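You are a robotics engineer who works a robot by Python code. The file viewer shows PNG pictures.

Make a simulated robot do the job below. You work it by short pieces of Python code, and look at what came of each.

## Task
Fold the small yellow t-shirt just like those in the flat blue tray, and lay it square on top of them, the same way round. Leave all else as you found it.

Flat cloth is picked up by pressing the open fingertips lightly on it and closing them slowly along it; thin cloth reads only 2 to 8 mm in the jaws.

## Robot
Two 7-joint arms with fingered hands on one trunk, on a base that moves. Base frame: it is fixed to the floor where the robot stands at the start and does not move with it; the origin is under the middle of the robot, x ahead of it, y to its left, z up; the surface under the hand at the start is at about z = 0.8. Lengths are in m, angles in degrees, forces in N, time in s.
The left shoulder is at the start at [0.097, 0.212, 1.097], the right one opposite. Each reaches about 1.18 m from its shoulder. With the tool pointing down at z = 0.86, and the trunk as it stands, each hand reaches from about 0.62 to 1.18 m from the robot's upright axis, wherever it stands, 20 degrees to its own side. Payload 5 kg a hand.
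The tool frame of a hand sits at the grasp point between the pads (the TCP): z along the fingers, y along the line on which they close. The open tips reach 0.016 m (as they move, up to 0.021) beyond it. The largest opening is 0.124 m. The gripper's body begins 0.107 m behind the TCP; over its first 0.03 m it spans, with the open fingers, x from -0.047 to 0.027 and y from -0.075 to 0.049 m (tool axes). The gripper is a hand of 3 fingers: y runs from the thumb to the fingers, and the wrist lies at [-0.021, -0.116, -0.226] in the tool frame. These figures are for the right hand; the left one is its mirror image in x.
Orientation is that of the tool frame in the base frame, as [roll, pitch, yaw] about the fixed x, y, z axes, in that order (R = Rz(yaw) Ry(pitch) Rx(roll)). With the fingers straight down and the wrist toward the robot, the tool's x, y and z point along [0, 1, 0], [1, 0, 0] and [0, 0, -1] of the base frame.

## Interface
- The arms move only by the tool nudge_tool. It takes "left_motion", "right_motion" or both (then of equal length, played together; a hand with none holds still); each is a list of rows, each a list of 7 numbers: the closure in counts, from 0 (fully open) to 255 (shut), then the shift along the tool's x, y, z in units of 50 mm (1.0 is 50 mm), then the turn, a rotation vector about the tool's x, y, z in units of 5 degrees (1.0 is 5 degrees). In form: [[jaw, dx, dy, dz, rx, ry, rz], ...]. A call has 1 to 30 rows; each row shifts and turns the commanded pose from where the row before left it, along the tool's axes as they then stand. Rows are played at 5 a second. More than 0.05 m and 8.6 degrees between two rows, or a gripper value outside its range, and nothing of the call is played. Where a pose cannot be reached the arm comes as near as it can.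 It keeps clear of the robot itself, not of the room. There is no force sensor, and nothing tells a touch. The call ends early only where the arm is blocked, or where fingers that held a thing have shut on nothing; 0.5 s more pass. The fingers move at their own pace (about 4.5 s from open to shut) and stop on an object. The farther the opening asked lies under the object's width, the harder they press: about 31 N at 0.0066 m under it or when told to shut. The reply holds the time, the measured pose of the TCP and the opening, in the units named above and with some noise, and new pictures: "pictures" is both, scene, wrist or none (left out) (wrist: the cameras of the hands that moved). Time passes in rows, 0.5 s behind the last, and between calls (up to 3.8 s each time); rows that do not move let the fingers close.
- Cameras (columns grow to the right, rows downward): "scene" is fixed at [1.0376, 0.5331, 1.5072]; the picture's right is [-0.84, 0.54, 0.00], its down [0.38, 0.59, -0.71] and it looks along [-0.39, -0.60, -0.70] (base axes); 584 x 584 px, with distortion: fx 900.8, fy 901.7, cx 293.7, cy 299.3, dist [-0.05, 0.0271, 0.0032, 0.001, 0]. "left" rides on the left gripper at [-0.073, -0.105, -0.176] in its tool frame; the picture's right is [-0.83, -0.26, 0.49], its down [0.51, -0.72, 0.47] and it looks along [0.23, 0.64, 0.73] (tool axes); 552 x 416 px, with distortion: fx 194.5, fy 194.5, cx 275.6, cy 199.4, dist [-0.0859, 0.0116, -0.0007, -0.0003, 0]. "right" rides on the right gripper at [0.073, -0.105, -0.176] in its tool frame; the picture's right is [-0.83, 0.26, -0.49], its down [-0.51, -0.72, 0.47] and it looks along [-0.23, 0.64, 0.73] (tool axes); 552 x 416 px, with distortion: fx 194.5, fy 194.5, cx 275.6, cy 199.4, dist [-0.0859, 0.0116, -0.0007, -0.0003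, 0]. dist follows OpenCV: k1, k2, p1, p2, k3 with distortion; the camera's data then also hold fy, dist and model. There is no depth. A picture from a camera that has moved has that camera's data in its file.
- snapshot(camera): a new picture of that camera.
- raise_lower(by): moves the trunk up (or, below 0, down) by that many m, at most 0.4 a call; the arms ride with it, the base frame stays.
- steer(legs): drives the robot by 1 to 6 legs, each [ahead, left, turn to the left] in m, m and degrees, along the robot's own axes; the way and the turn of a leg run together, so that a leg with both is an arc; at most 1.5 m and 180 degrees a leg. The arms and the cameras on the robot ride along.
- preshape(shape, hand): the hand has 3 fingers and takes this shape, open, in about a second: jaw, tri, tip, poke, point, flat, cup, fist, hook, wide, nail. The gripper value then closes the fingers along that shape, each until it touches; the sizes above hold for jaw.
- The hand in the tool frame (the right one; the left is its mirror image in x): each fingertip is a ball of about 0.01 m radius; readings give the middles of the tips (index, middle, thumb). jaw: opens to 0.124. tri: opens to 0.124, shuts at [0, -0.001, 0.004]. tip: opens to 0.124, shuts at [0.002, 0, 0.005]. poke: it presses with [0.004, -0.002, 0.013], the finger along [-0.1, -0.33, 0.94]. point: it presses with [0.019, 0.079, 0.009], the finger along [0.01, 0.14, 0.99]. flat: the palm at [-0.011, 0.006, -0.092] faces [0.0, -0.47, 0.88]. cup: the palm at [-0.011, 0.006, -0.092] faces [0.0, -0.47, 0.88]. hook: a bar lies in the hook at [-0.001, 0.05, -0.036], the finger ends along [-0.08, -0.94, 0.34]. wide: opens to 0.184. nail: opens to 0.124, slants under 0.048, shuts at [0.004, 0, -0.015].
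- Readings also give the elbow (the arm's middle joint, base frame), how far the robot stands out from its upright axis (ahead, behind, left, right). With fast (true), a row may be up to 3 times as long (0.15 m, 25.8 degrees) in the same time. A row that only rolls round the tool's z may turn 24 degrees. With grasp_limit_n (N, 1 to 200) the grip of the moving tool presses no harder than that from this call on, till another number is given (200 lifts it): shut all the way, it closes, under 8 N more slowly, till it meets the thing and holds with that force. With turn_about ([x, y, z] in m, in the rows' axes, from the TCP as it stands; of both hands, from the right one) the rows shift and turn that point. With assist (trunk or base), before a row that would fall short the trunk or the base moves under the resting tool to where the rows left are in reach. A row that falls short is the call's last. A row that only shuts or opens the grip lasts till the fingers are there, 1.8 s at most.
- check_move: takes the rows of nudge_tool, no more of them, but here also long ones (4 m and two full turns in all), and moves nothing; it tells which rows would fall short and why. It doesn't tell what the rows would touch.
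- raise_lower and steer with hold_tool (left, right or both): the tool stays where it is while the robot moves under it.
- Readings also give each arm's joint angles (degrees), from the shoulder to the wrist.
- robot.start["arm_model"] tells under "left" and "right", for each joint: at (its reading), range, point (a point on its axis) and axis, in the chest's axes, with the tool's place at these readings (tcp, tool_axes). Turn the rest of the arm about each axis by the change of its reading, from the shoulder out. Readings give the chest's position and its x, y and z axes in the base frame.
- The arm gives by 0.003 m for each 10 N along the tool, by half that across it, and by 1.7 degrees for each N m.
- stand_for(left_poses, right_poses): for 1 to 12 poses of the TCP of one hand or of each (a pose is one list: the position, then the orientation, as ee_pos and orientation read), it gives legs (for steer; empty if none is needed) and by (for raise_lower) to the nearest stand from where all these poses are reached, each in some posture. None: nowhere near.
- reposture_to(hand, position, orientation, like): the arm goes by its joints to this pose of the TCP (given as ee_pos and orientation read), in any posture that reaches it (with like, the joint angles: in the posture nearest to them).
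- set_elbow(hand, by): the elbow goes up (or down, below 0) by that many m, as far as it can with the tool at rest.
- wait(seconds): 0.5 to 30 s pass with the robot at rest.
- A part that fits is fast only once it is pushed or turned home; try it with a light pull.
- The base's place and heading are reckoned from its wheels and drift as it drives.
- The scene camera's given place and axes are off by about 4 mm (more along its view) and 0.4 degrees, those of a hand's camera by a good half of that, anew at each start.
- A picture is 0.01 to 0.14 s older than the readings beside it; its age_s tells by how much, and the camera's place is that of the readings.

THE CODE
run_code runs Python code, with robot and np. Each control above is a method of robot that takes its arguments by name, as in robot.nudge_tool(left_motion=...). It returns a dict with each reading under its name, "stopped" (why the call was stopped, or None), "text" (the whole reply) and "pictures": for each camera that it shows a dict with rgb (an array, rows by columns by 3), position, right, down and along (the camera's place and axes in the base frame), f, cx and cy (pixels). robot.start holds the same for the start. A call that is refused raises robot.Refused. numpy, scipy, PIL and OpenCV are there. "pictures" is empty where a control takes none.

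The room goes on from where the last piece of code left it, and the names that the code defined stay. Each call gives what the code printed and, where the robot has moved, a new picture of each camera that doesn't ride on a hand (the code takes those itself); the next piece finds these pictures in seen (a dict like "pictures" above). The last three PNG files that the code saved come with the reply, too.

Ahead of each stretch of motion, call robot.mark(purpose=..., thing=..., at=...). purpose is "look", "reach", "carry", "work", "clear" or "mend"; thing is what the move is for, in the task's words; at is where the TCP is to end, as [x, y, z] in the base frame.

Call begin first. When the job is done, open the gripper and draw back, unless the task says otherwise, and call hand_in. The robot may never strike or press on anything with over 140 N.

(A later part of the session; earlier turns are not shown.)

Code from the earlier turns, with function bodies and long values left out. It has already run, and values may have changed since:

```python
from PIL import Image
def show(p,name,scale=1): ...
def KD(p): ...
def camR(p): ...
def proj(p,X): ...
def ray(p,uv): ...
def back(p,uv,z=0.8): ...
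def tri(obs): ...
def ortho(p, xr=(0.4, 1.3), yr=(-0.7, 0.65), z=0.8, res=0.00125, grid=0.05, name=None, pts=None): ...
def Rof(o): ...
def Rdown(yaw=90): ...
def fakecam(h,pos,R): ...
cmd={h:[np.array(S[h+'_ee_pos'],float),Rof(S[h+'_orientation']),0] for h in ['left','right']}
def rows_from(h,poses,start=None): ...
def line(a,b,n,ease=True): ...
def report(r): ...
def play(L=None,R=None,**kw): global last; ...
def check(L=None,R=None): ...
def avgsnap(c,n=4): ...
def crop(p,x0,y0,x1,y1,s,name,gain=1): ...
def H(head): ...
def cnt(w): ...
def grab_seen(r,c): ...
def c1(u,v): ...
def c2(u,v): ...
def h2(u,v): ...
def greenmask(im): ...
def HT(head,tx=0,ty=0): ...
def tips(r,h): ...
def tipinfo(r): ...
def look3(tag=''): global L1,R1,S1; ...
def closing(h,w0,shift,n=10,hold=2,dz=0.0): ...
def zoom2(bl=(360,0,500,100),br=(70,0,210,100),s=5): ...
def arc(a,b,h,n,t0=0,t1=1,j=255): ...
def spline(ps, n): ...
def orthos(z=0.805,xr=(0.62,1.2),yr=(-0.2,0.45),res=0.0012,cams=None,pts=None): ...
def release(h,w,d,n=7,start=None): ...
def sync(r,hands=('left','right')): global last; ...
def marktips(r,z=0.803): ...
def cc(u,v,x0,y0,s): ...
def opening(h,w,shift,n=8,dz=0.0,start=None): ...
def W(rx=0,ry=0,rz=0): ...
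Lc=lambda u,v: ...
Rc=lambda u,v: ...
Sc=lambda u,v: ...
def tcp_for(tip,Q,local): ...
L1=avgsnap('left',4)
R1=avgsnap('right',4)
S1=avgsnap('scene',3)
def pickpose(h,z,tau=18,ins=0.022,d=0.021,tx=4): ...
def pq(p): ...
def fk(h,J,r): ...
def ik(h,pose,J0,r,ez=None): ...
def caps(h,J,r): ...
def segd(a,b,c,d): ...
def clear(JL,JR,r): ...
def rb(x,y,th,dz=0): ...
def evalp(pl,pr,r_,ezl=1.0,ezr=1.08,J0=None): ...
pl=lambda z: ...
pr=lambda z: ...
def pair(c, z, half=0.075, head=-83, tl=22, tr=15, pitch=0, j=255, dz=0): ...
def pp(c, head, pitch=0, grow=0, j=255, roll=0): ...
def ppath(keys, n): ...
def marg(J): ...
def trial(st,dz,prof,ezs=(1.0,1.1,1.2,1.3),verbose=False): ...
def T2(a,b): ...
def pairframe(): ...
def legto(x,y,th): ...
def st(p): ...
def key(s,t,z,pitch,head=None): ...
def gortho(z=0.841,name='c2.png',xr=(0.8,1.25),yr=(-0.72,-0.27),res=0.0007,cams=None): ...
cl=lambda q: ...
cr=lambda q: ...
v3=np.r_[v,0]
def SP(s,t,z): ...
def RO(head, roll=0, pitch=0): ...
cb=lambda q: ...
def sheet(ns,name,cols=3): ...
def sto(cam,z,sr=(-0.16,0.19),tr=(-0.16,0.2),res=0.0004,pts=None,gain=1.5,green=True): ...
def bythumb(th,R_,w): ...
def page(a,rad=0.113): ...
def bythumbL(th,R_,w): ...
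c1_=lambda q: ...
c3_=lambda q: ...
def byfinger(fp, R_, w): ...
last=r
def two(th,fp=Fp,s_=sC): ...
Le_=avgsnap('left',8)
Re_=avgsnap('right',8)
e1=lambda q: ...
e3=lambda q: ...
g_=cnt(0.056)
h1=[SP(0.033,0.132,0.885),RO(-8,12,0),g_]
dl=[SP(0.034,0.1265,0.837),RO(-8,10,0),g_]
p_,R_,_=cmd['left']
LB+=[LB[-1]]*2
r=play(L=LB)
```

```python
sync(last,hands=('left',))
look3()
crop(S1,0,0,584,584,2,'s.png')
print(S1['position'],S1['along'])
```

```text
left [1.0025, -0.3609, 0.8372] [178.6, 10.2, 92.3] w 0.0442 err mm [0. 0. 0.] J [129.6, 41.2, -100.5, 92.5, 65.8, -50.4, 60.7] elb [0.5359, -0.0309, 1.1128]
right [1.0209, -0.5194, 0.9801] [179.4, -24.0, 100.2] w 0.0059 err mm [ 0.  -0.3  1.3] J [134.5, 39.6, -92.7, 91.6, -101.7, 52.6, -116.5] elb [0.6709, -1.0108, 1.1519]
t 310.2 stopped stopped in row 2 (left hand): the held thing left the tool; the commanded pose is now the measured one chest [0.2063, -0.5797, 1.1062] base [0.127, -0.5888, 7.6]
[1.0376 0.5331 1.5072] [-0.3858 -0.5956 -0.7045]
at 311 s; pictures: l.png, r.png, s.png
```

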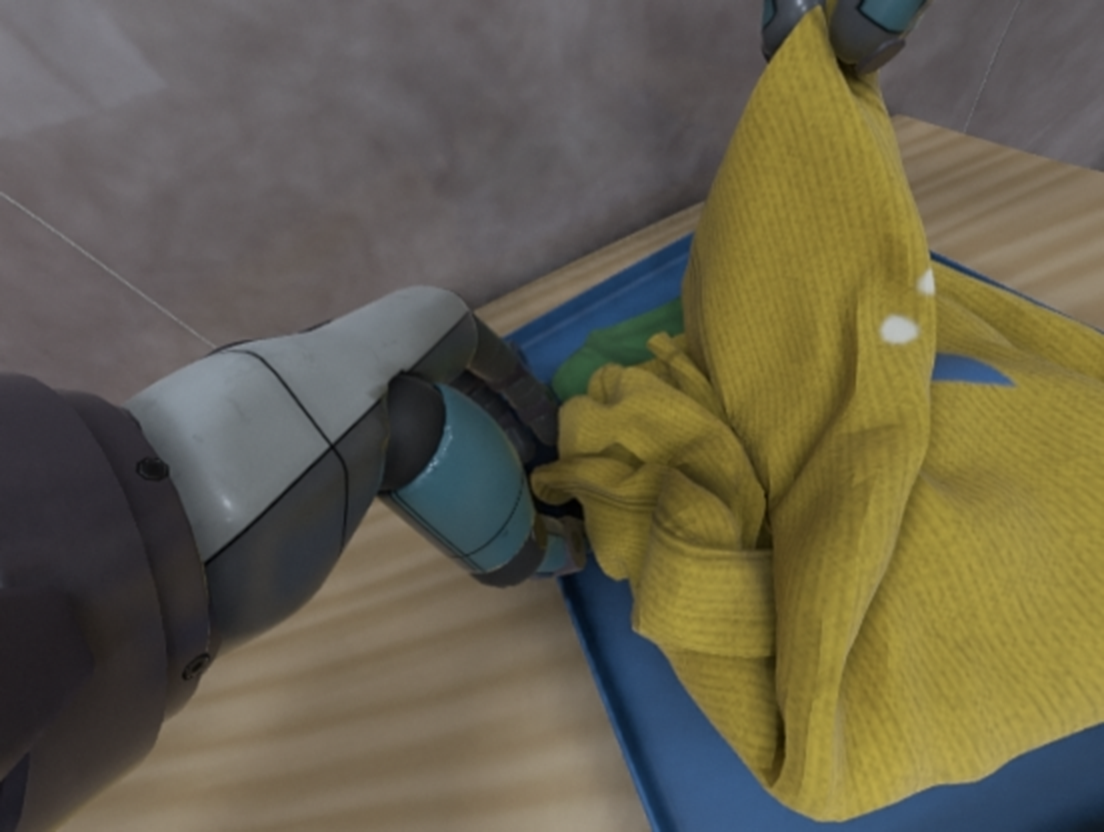

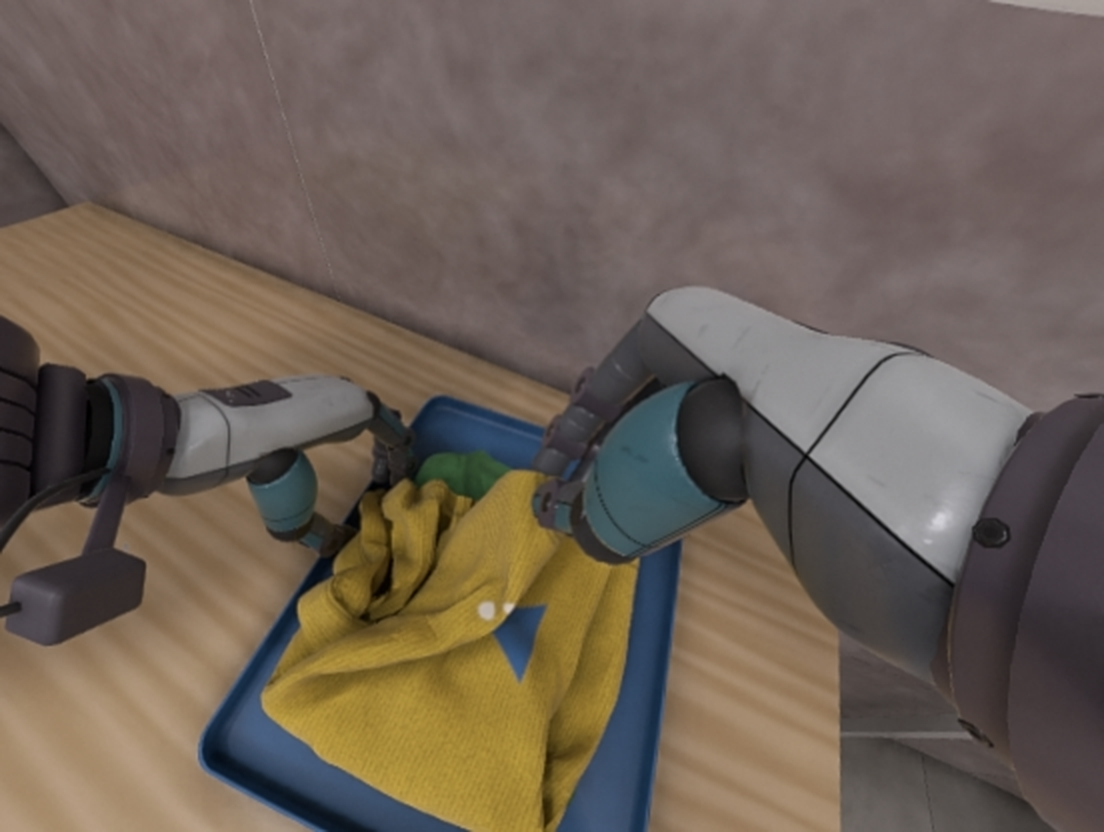

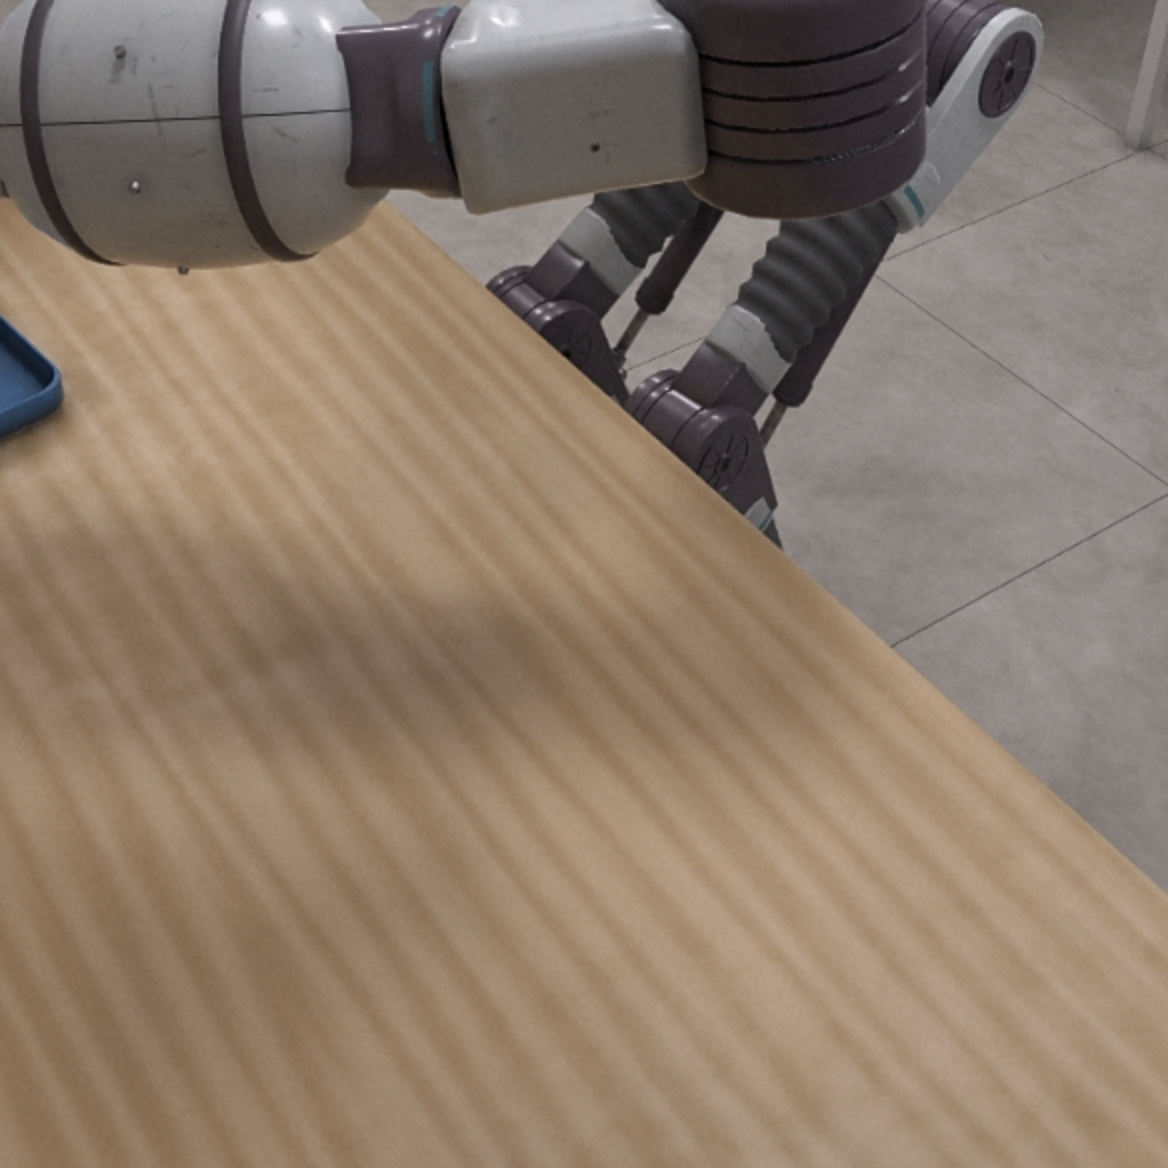

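```python
robot.mark(purpose='mend',thing='small yellow t-shirt',at=[float(x) for x in cmd['left'][0]])
p=cmd['left']
L=[[p[0],p[1],cnt(w)] for w in (0.038,0.032,0.026,0.020,0.014,0.008)]+[[p[0],p[1],255]]*3
r=play(L=L)
if r['stopped']: sync(r,hands=('left',))
look3()
tipinfo(r)
```

```text
left [1.0027, -0.3615, 0.8373] [178.6, 10.3, 92.3] w 0.0062 err mm [ 0.2 -0.6  0.1] J [129.5, 41.2, -100.5, 92.5, 65.8, -50.4, 60.7] elb [0.5359, -0.0309, 1.1128]
right [1.0209, -0.5195, 0.9801] [179.4, -24.0, 100.2] w 0.0059 err mm [ 0.  -0.4  1.3] J [134.5, 39.6, -92.7, 91.6, -101.7, 52.6, -116.5] elb [0.6709, -1.0108, 1.1519]
t 313.2 stopped None chest [0.2064, -0.5798, 1.1062] base [0.1269, -0.5888, 7.6]
   left tool [[-0.0073, 0.0138, 0.0049], [0.0165, 0.0088, 0.0028], [-0.0009, -0.0045, -0.0004]] z [0.8341 0.8318 0.8377]
   right tool [[0.0075, 0.0094, 0.0047], [-0.0162, 0.0116, 0.0041], [-0.0001, -0.0088, 0.0013]] z [0.9789 0.9699 0.9788]
at 314 s; pictures: scene, l.png, r.png
```

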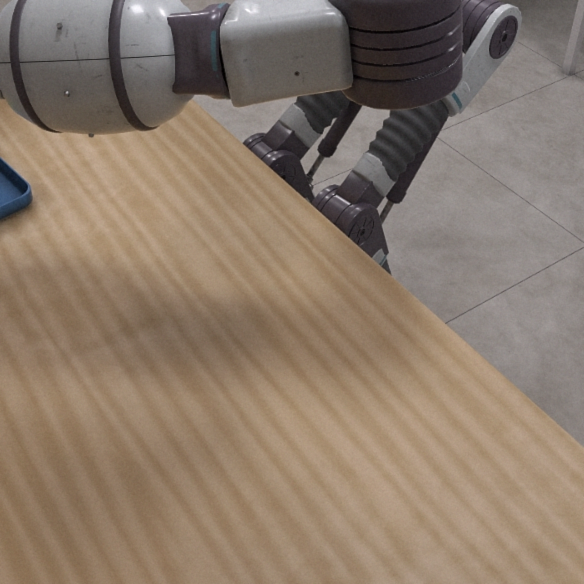

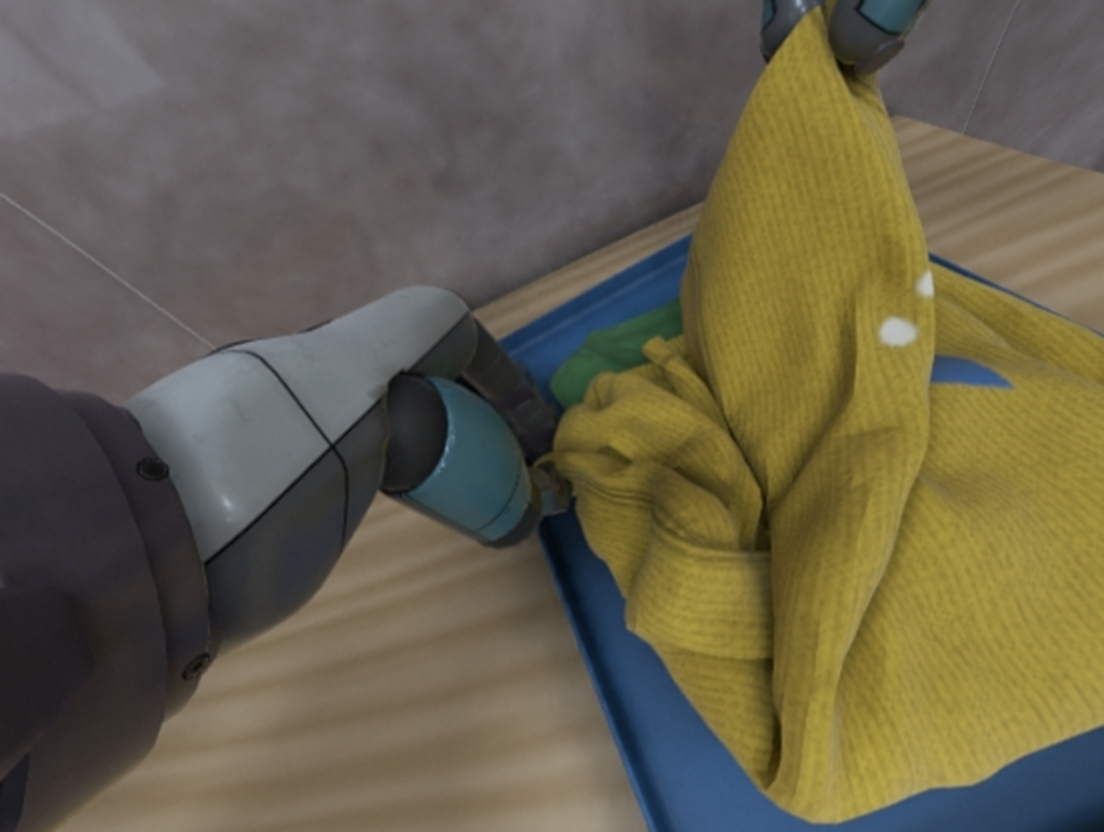

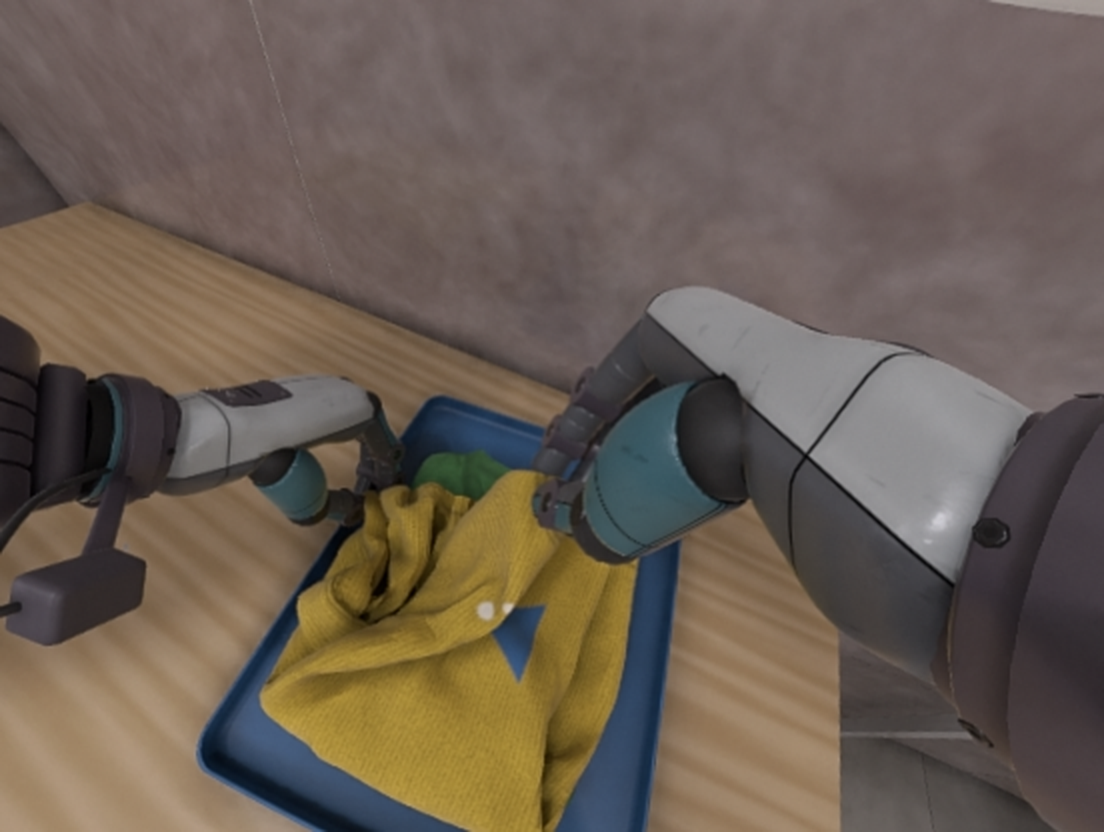

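```python
tgt=[SP(0.042,0.158,0.872),RO(-8,10,0),255]
robot.mark(purpose='mend',thing='small yellow t-shirt',at=[float(x) for x in tgt[0]])
L=spline([cmd['left'],[SP(0.035,0.132,0.856),RO(-8,10,0),255],tgt],9)
print(check(L=L))
r=play(L=L)
if r['stopped']: sync(r,hands=('left',))
look3()
tipinfo(r)
```

```text
every row is in reach
left fingertips at the last pose, as now bent (base frame): [[1.019, -0.335, 0.869], [1.012, -0.313, 0.867], [1.0, -0.328, 0.871]]
{'stopped': None, 'text': 'every row is in reach\nleft fingertips at the last pose, as now bent (base frame): [[1.019, -0.335, 0.869], [1.012, -0.313, 0.867], [1.0, -0.328, 0.871]]', 'every row is in reach': '', 'left fingertips at the last pose, as now bent (base frame)': [[1.019, -0.335, 0.869], [1.012, -0.313, 0.867], [1.0, -0.328, 0.871]], 'pictures': {}}
left [1.0035, -0.3274, 0.8719] [178.6, 10.2, 92.4] w 0.0011 err mm [-1.   0.6 -0.1] J [131.9, 43.6, -99.9, 91.8, 70.3, -51.1, 55.6] elb [0.5199, -0.0171, 1.1292]
right [1.021, -0.5193, 0.98] [179.6, -24.0, 100.2] w 0.0059 err mm [ 0.1 -0.2  1.2] J [134.4, 39.6, -92.8, 91.6, -101.7, 52.6, -116.5] elb [0.6711, -1.0109, 1.153]
t 316.5 stopped None chest [0.2062, -0.5799, 1.107] base [0.127, -0.5888, 7.6]
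   left tool [[-0.0078, 0.0132, 0.0048], [0.016, 0.0066, 0.0044], [-0.0015, -0.0053, 0.0022]] z [0.8689 0.8649 0.8699]
   right tool [[0.0084, 0.0093, 0.0048], [-0.0162, 0.0116, 0.0041], [-0.0001, -0.0088, 0.0013]] z [0.9791 0.9697 0.9787]
at 317 s; pictures: scene, l.png, r.png
```

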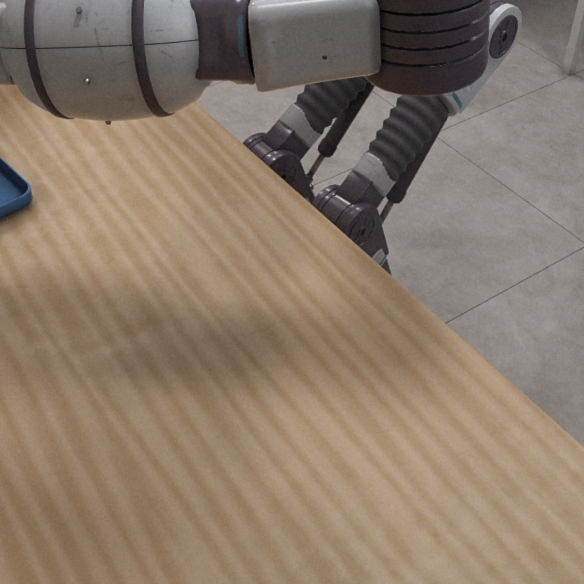

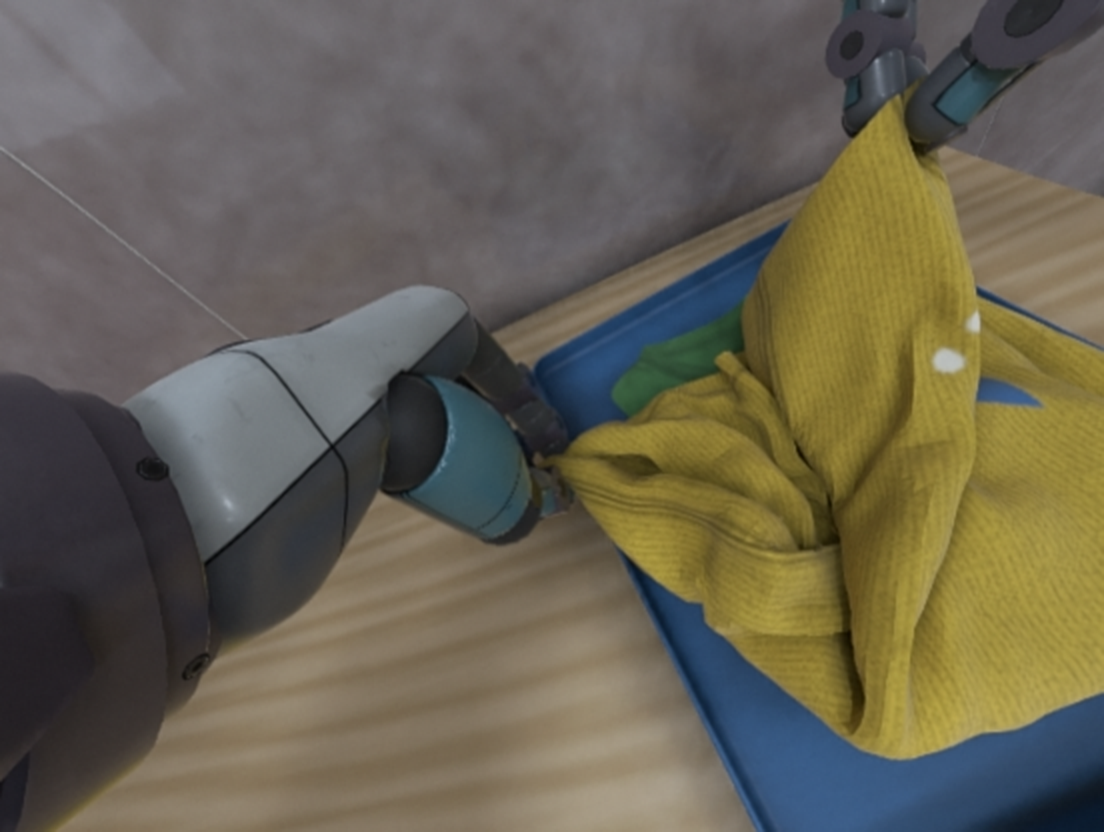

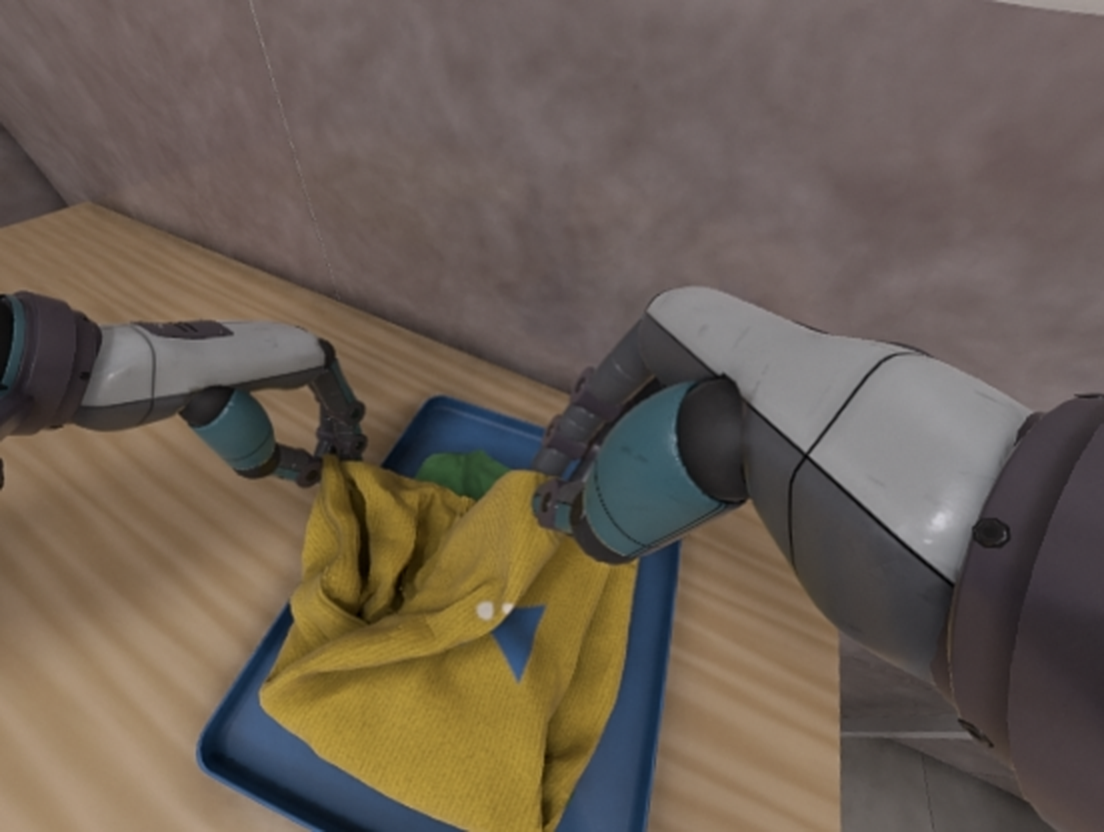

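```python
L1=avgsnap('left',4);R1=avgsnap('right',4)
crop(L1,240,130,500,390,4,'l.png',gain=1.5)
crop(R1,110,200,330,400,5,'r.png',gain=1.5)
A=sto(L1,0.865,gain=1.6);B=sto(R1,0.865,gain=1.6)
Image.fromarray(np.hstack([A,B])).save('o.png')
```

```text
at 317 s; pictures: l.png, r.png, o.png
```

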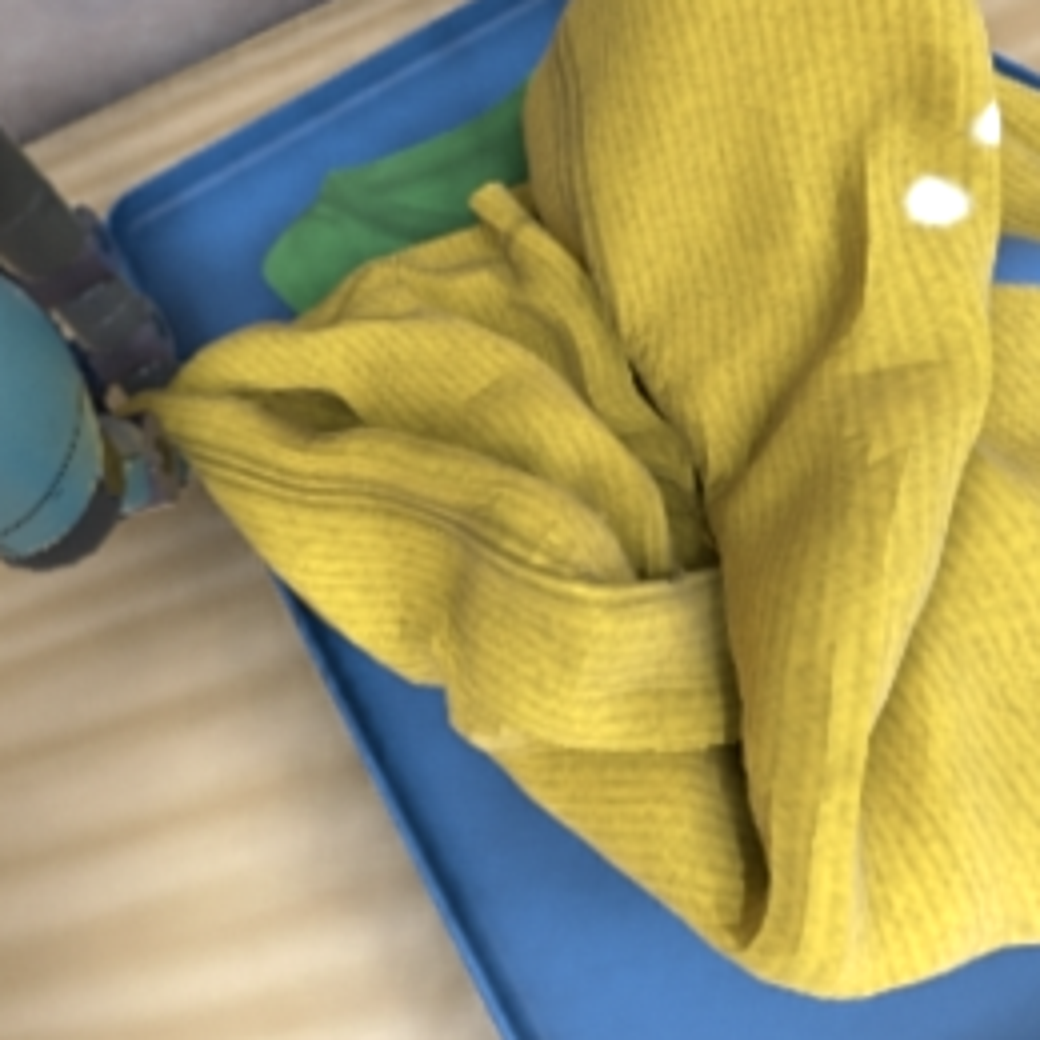

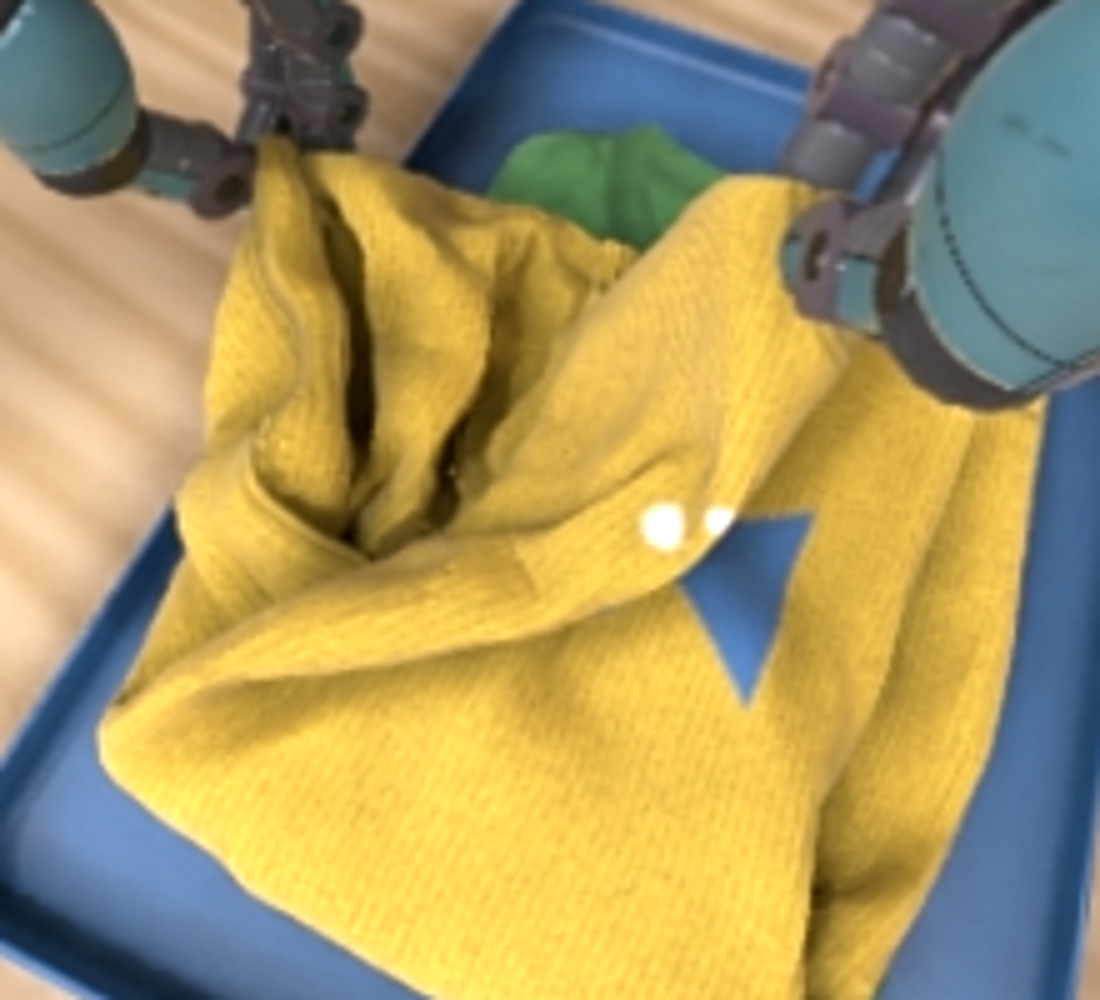

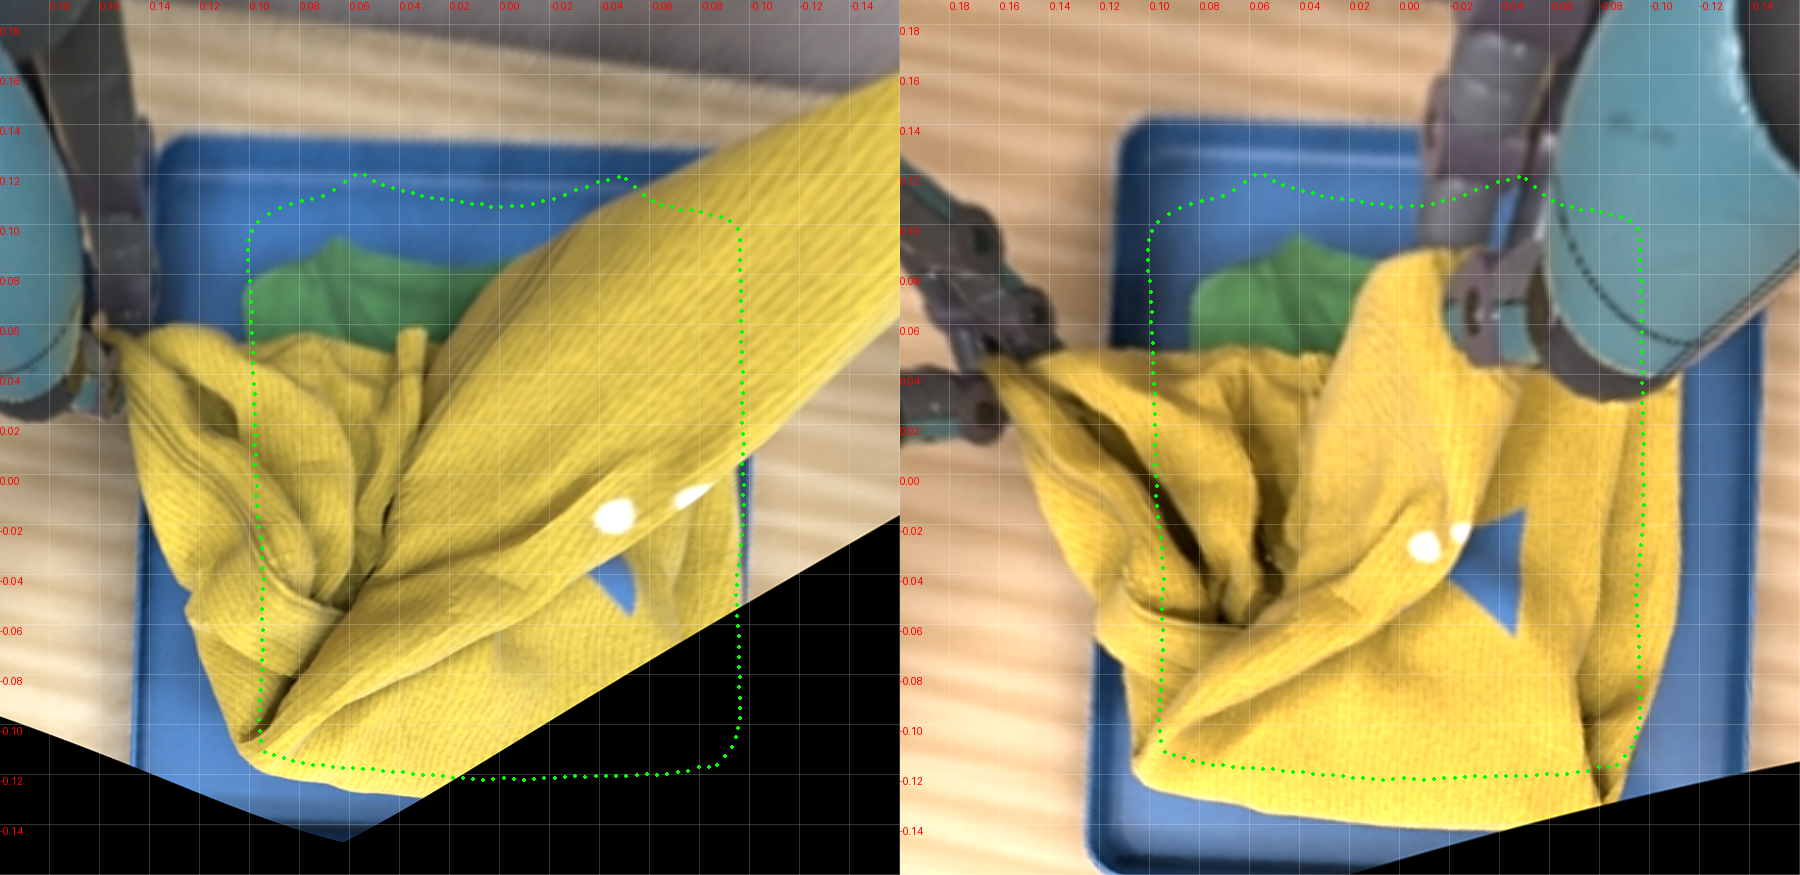

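```python
ps=[cmd['left'],[SP(0.048,0.152,0.897),RO(-7,12,0),255],[SP(0.058,0.115,0.917),RO(-5,17,0),255],[SP(0.067,0.07,0.908),RO(-3,22,0),255],[SP(0.072,0.036,0.878),RO(-2,26,0),255]]
for p in ps[1:]: print(evalp(p,cmd['right'],last,1.11,1.15)[2])
L=spline(ps,16)
print(check(L=L)['text'])
```

```text
JL [128.  43. -92.  91.  70. -55.  54.] JR [ 134.   40.  -92.   92. -102.   53. -116.] elL [ 0.52 -0.02  1.11] elR [ 0.67 -1.01  1.15] err 0.000 0.000 [(0.145, 'cam', 'cam'), (0.151, 'hand', 'fing')]
JL [128.  41. -90.  89.  71. -55.  58.] JR [ 134.   40.  -92.   92. -102.   53. -116.] elL [ 0.54 -0.04  1.11] elR [ 0.67 -1.01  1.15] err 0.000 0.000 [(0.114, 'fing', 'fing'), (0.116, 'cam', 'cam')]
JL [128.  37. -92.  87.  71. -51.  64.] JR [ 134.   40.  -92.   92. -102.   53. -116.] elL [ 0.56 -0.06  1.11] elR [ 0.67 -1.01  1.15] err 0.000 0.000 [(0.082, 'fing', 'fing'), (0.093, 'cam', 'cam')]
JL [128.  35. -97.  85.  71. -44.  70.] JR [ 134.   40.  -92.   92. -102.   53. -116.] elL [ 0.57 -0.07  1.11] elR [ 0.67 -1.01  1.15] err 0.000 0.000 [(0.073, 'hand', 'fing'), (0.079, 'fing', 'fing')]
every row is in reach
left fingertips at the last pose, as now bent (base frame): [[1.07, -0.449, 0.877], [1.061, -0.429, 0.868], [1.051, -0.445, 0.877]]
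every row is in reach
left fingertips at the last pose, as now bent (base frame): [[1.07, -0.449, 0.877], [1.061, -0.429, 0.868], [1.051, -0.445, 0.877]]
at 317 s; pictures: scene
```

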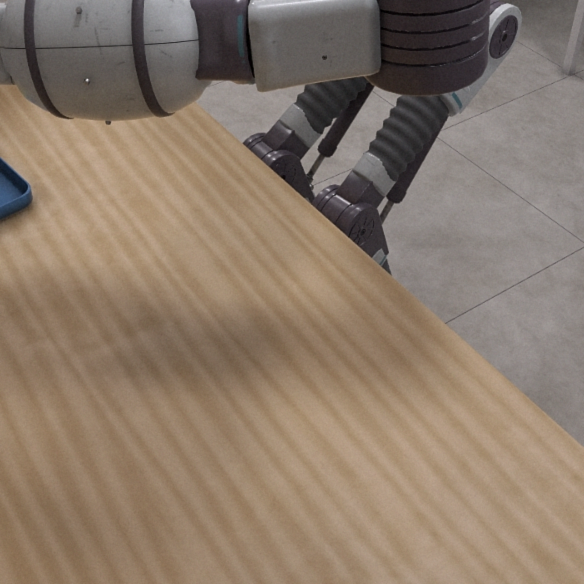

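```python
robot.mark(purpose='mend',thing='small yellow t-shirt',at=[float(x) for x in ps[-1][0]])
r=play(L=L)
if r['stopped']: sync(r,hands=('left',))
L1=avgsnap('left',3);R1=avgsnap('right',3)
show(L1,'l.png',2)
crop(R1,110,180,340,400,5,'r.png',gain=1.5)
A=sto(L1,0.865,gain=1.6);B=sto(R1,0.865,gain=1.6)
Image.fromarray(np.hstack([A,B])).save('o.png')
tipinfo(r)
```

```text
left [1.0555, -0.4413, 0.8782] [179.0, 25.8, 98.2] w 0.0011 err mm [-0.7  1.2  0.2] J [127.3, 34.8, -95.4, 85.1, 70.1, -45.0, 69.4] elb [0.572, -0.072, 1.1028]
right [1.0211, -0.5192, 0.9799] [179.6, -24.0, 100.2] w 0.0059 err mm [ 0.2 -0.1  1.1] J [134.4, 39.6, -92.7, 91.6, -101.7, 52.6, -116.5] elb [0.6708, -1.011, 1.152]
t 320.1 stopped None chest [0.2067, -0.5797, 1.1062] base [0.127, -0.5888, 7.6]
   left tool [[-0.0078, 0.0132, 0.0048], [0.016, 0.0066, 0.0044], [-0.0015, -0.0053, 0.0022]] z [0.8775 0.8674 0.8768]
   right tool [[0.0084, 0.0093, 0.0048], [-0.0162, 0.0116, 0.0041], [-0.0001, -0.0088, 0.0013]] z [0.979  0.9696 0.9786]
at 321 s; pictures: scene, l.png, r.png, o.png
```

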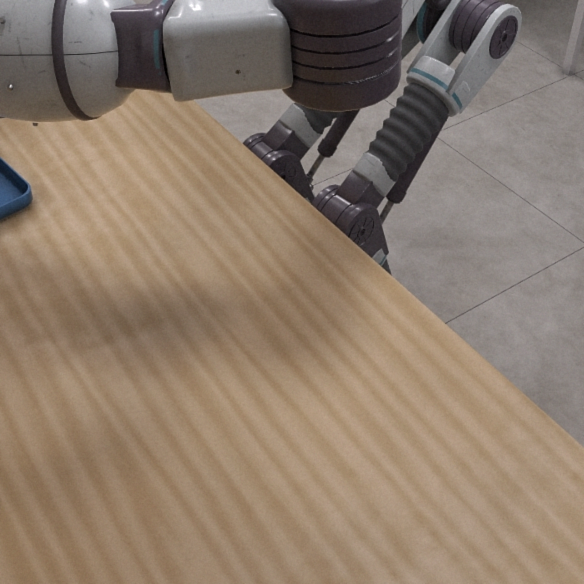

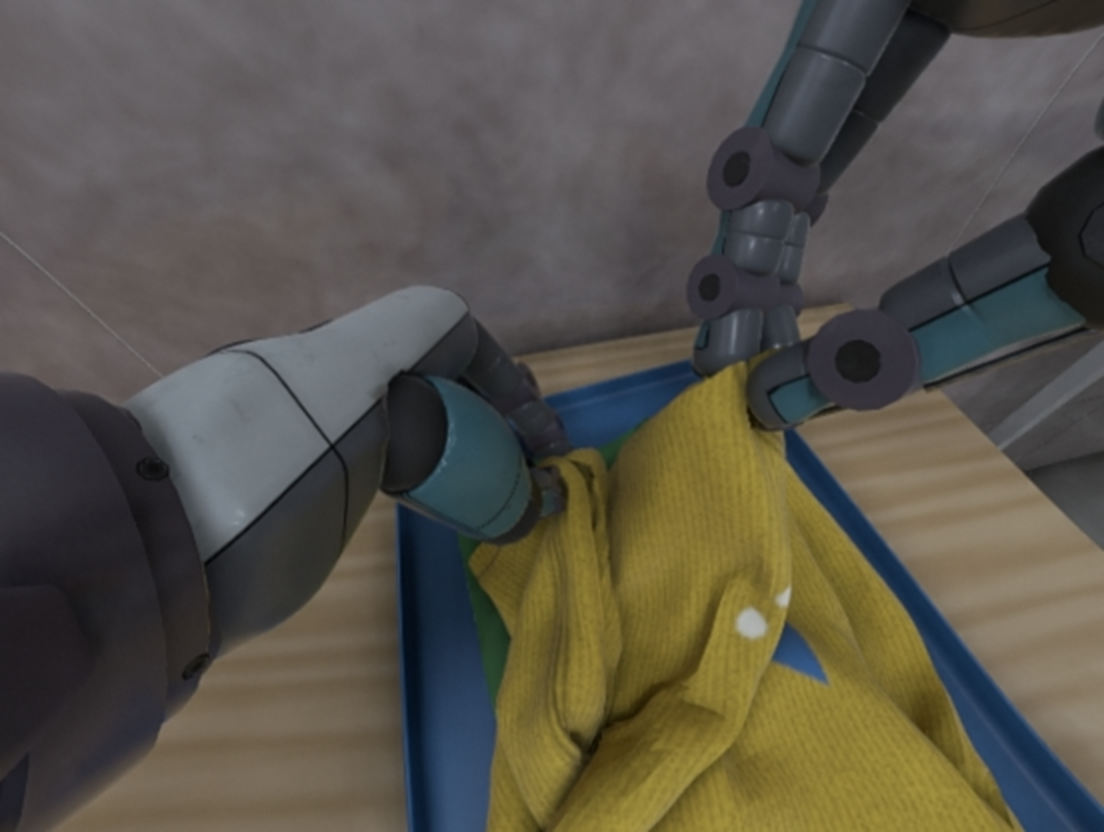

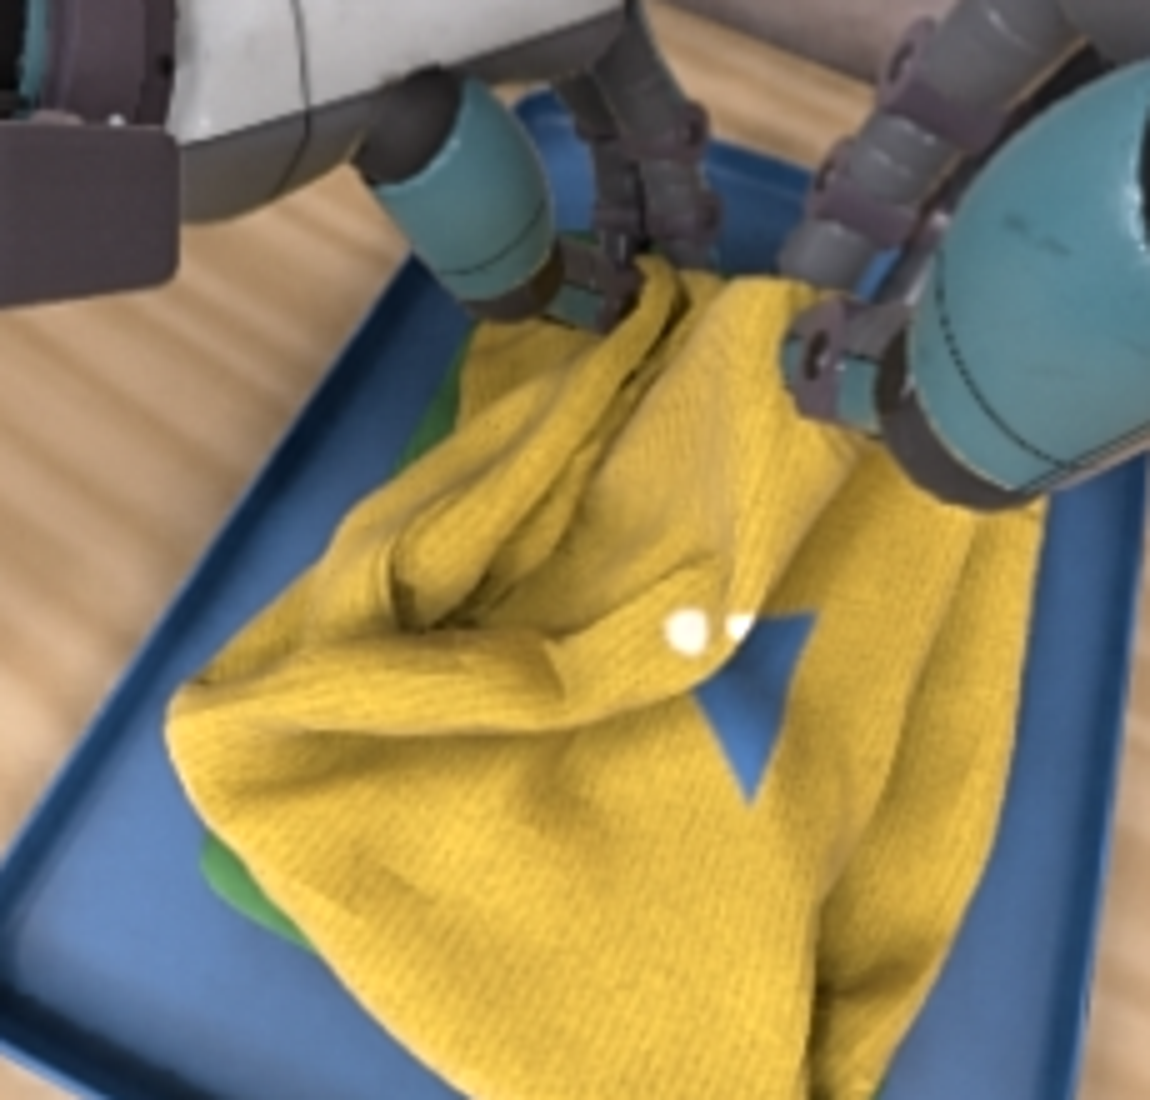

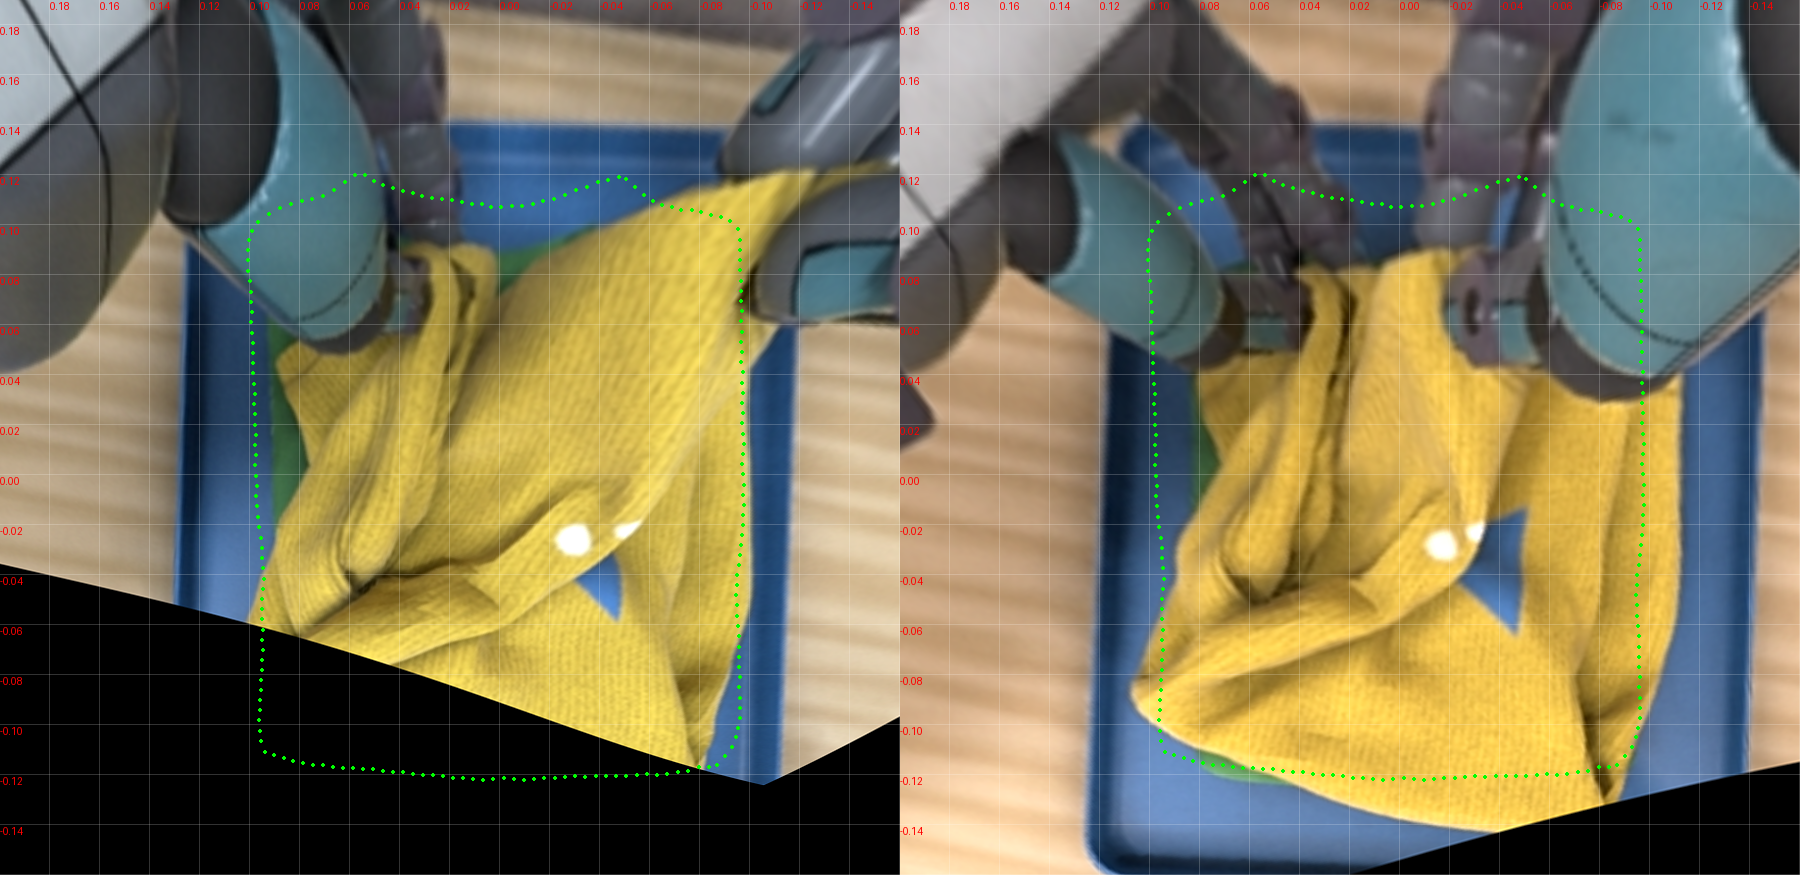

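```python
tgt=[SP(0.05,0.036,0.871),RO(-2,26,0),255]
robot.mark(purpose='mend',thing='small yellow t-shirt',at=[float(x) for x in tgt[0]])
r=play(L=line(cmd['left'],tgt,5))
if r['stopped']: sync(r,hands=('left',))
L1=avgsnap('left',3);R1=avgsnap('right',3)
show(L1,'l.png',2)
crop(R1,110,180,340,400,5,'r.png',gain=1.5)
A=sto(L1,0.865,gain=1.6);B=sto(R1,0.865,gain=1.6)
Image.fromarray(np.hstack([A,B])).save('o.png')
tipinfo(r)
```

```text
left [1.034, -0.4459, 0.8723] [178.8, 25.8, 98.1] w 0.0011 err mm [-0.6  0.6  1.3] J [126.8, 36.5, -95.3, 89.4, 66.9, -45.6, 73.1] elb [0.5631, -0.0611, 1.0989]
right [1.0208, -0.5192, 0.9802] [179.4, -24.0, 100.2] w 0.0059 err mm [-0.1 -0.1  1.4] J [134.4, 39.6, -92.7, 91.6, -101.7, 52.6, -116.5] elb [0.6708, -1.011, 1.152]
t 322.4 stopped None chest [0.2063, -0.5797, 1.1063] base [0.127, -0.5888, 7.6]
   left tool [[-0.0078, 0.0132, 0.0048], [0.016, 0.0066, 0.0044], [-0.0015, -0.0053, 0.0022]] z [0.8716 0.8615 0.8709]
   right tool [[0.0084, 0.0093, 0.0048], [-0.0162, 0.0116, 0.0041], [-0.0001, -0.0088, 0.0013]] z [0.9793 0.97   0.9789]
at 324 s; pictures: scene, l.png, r.png, o.png
```

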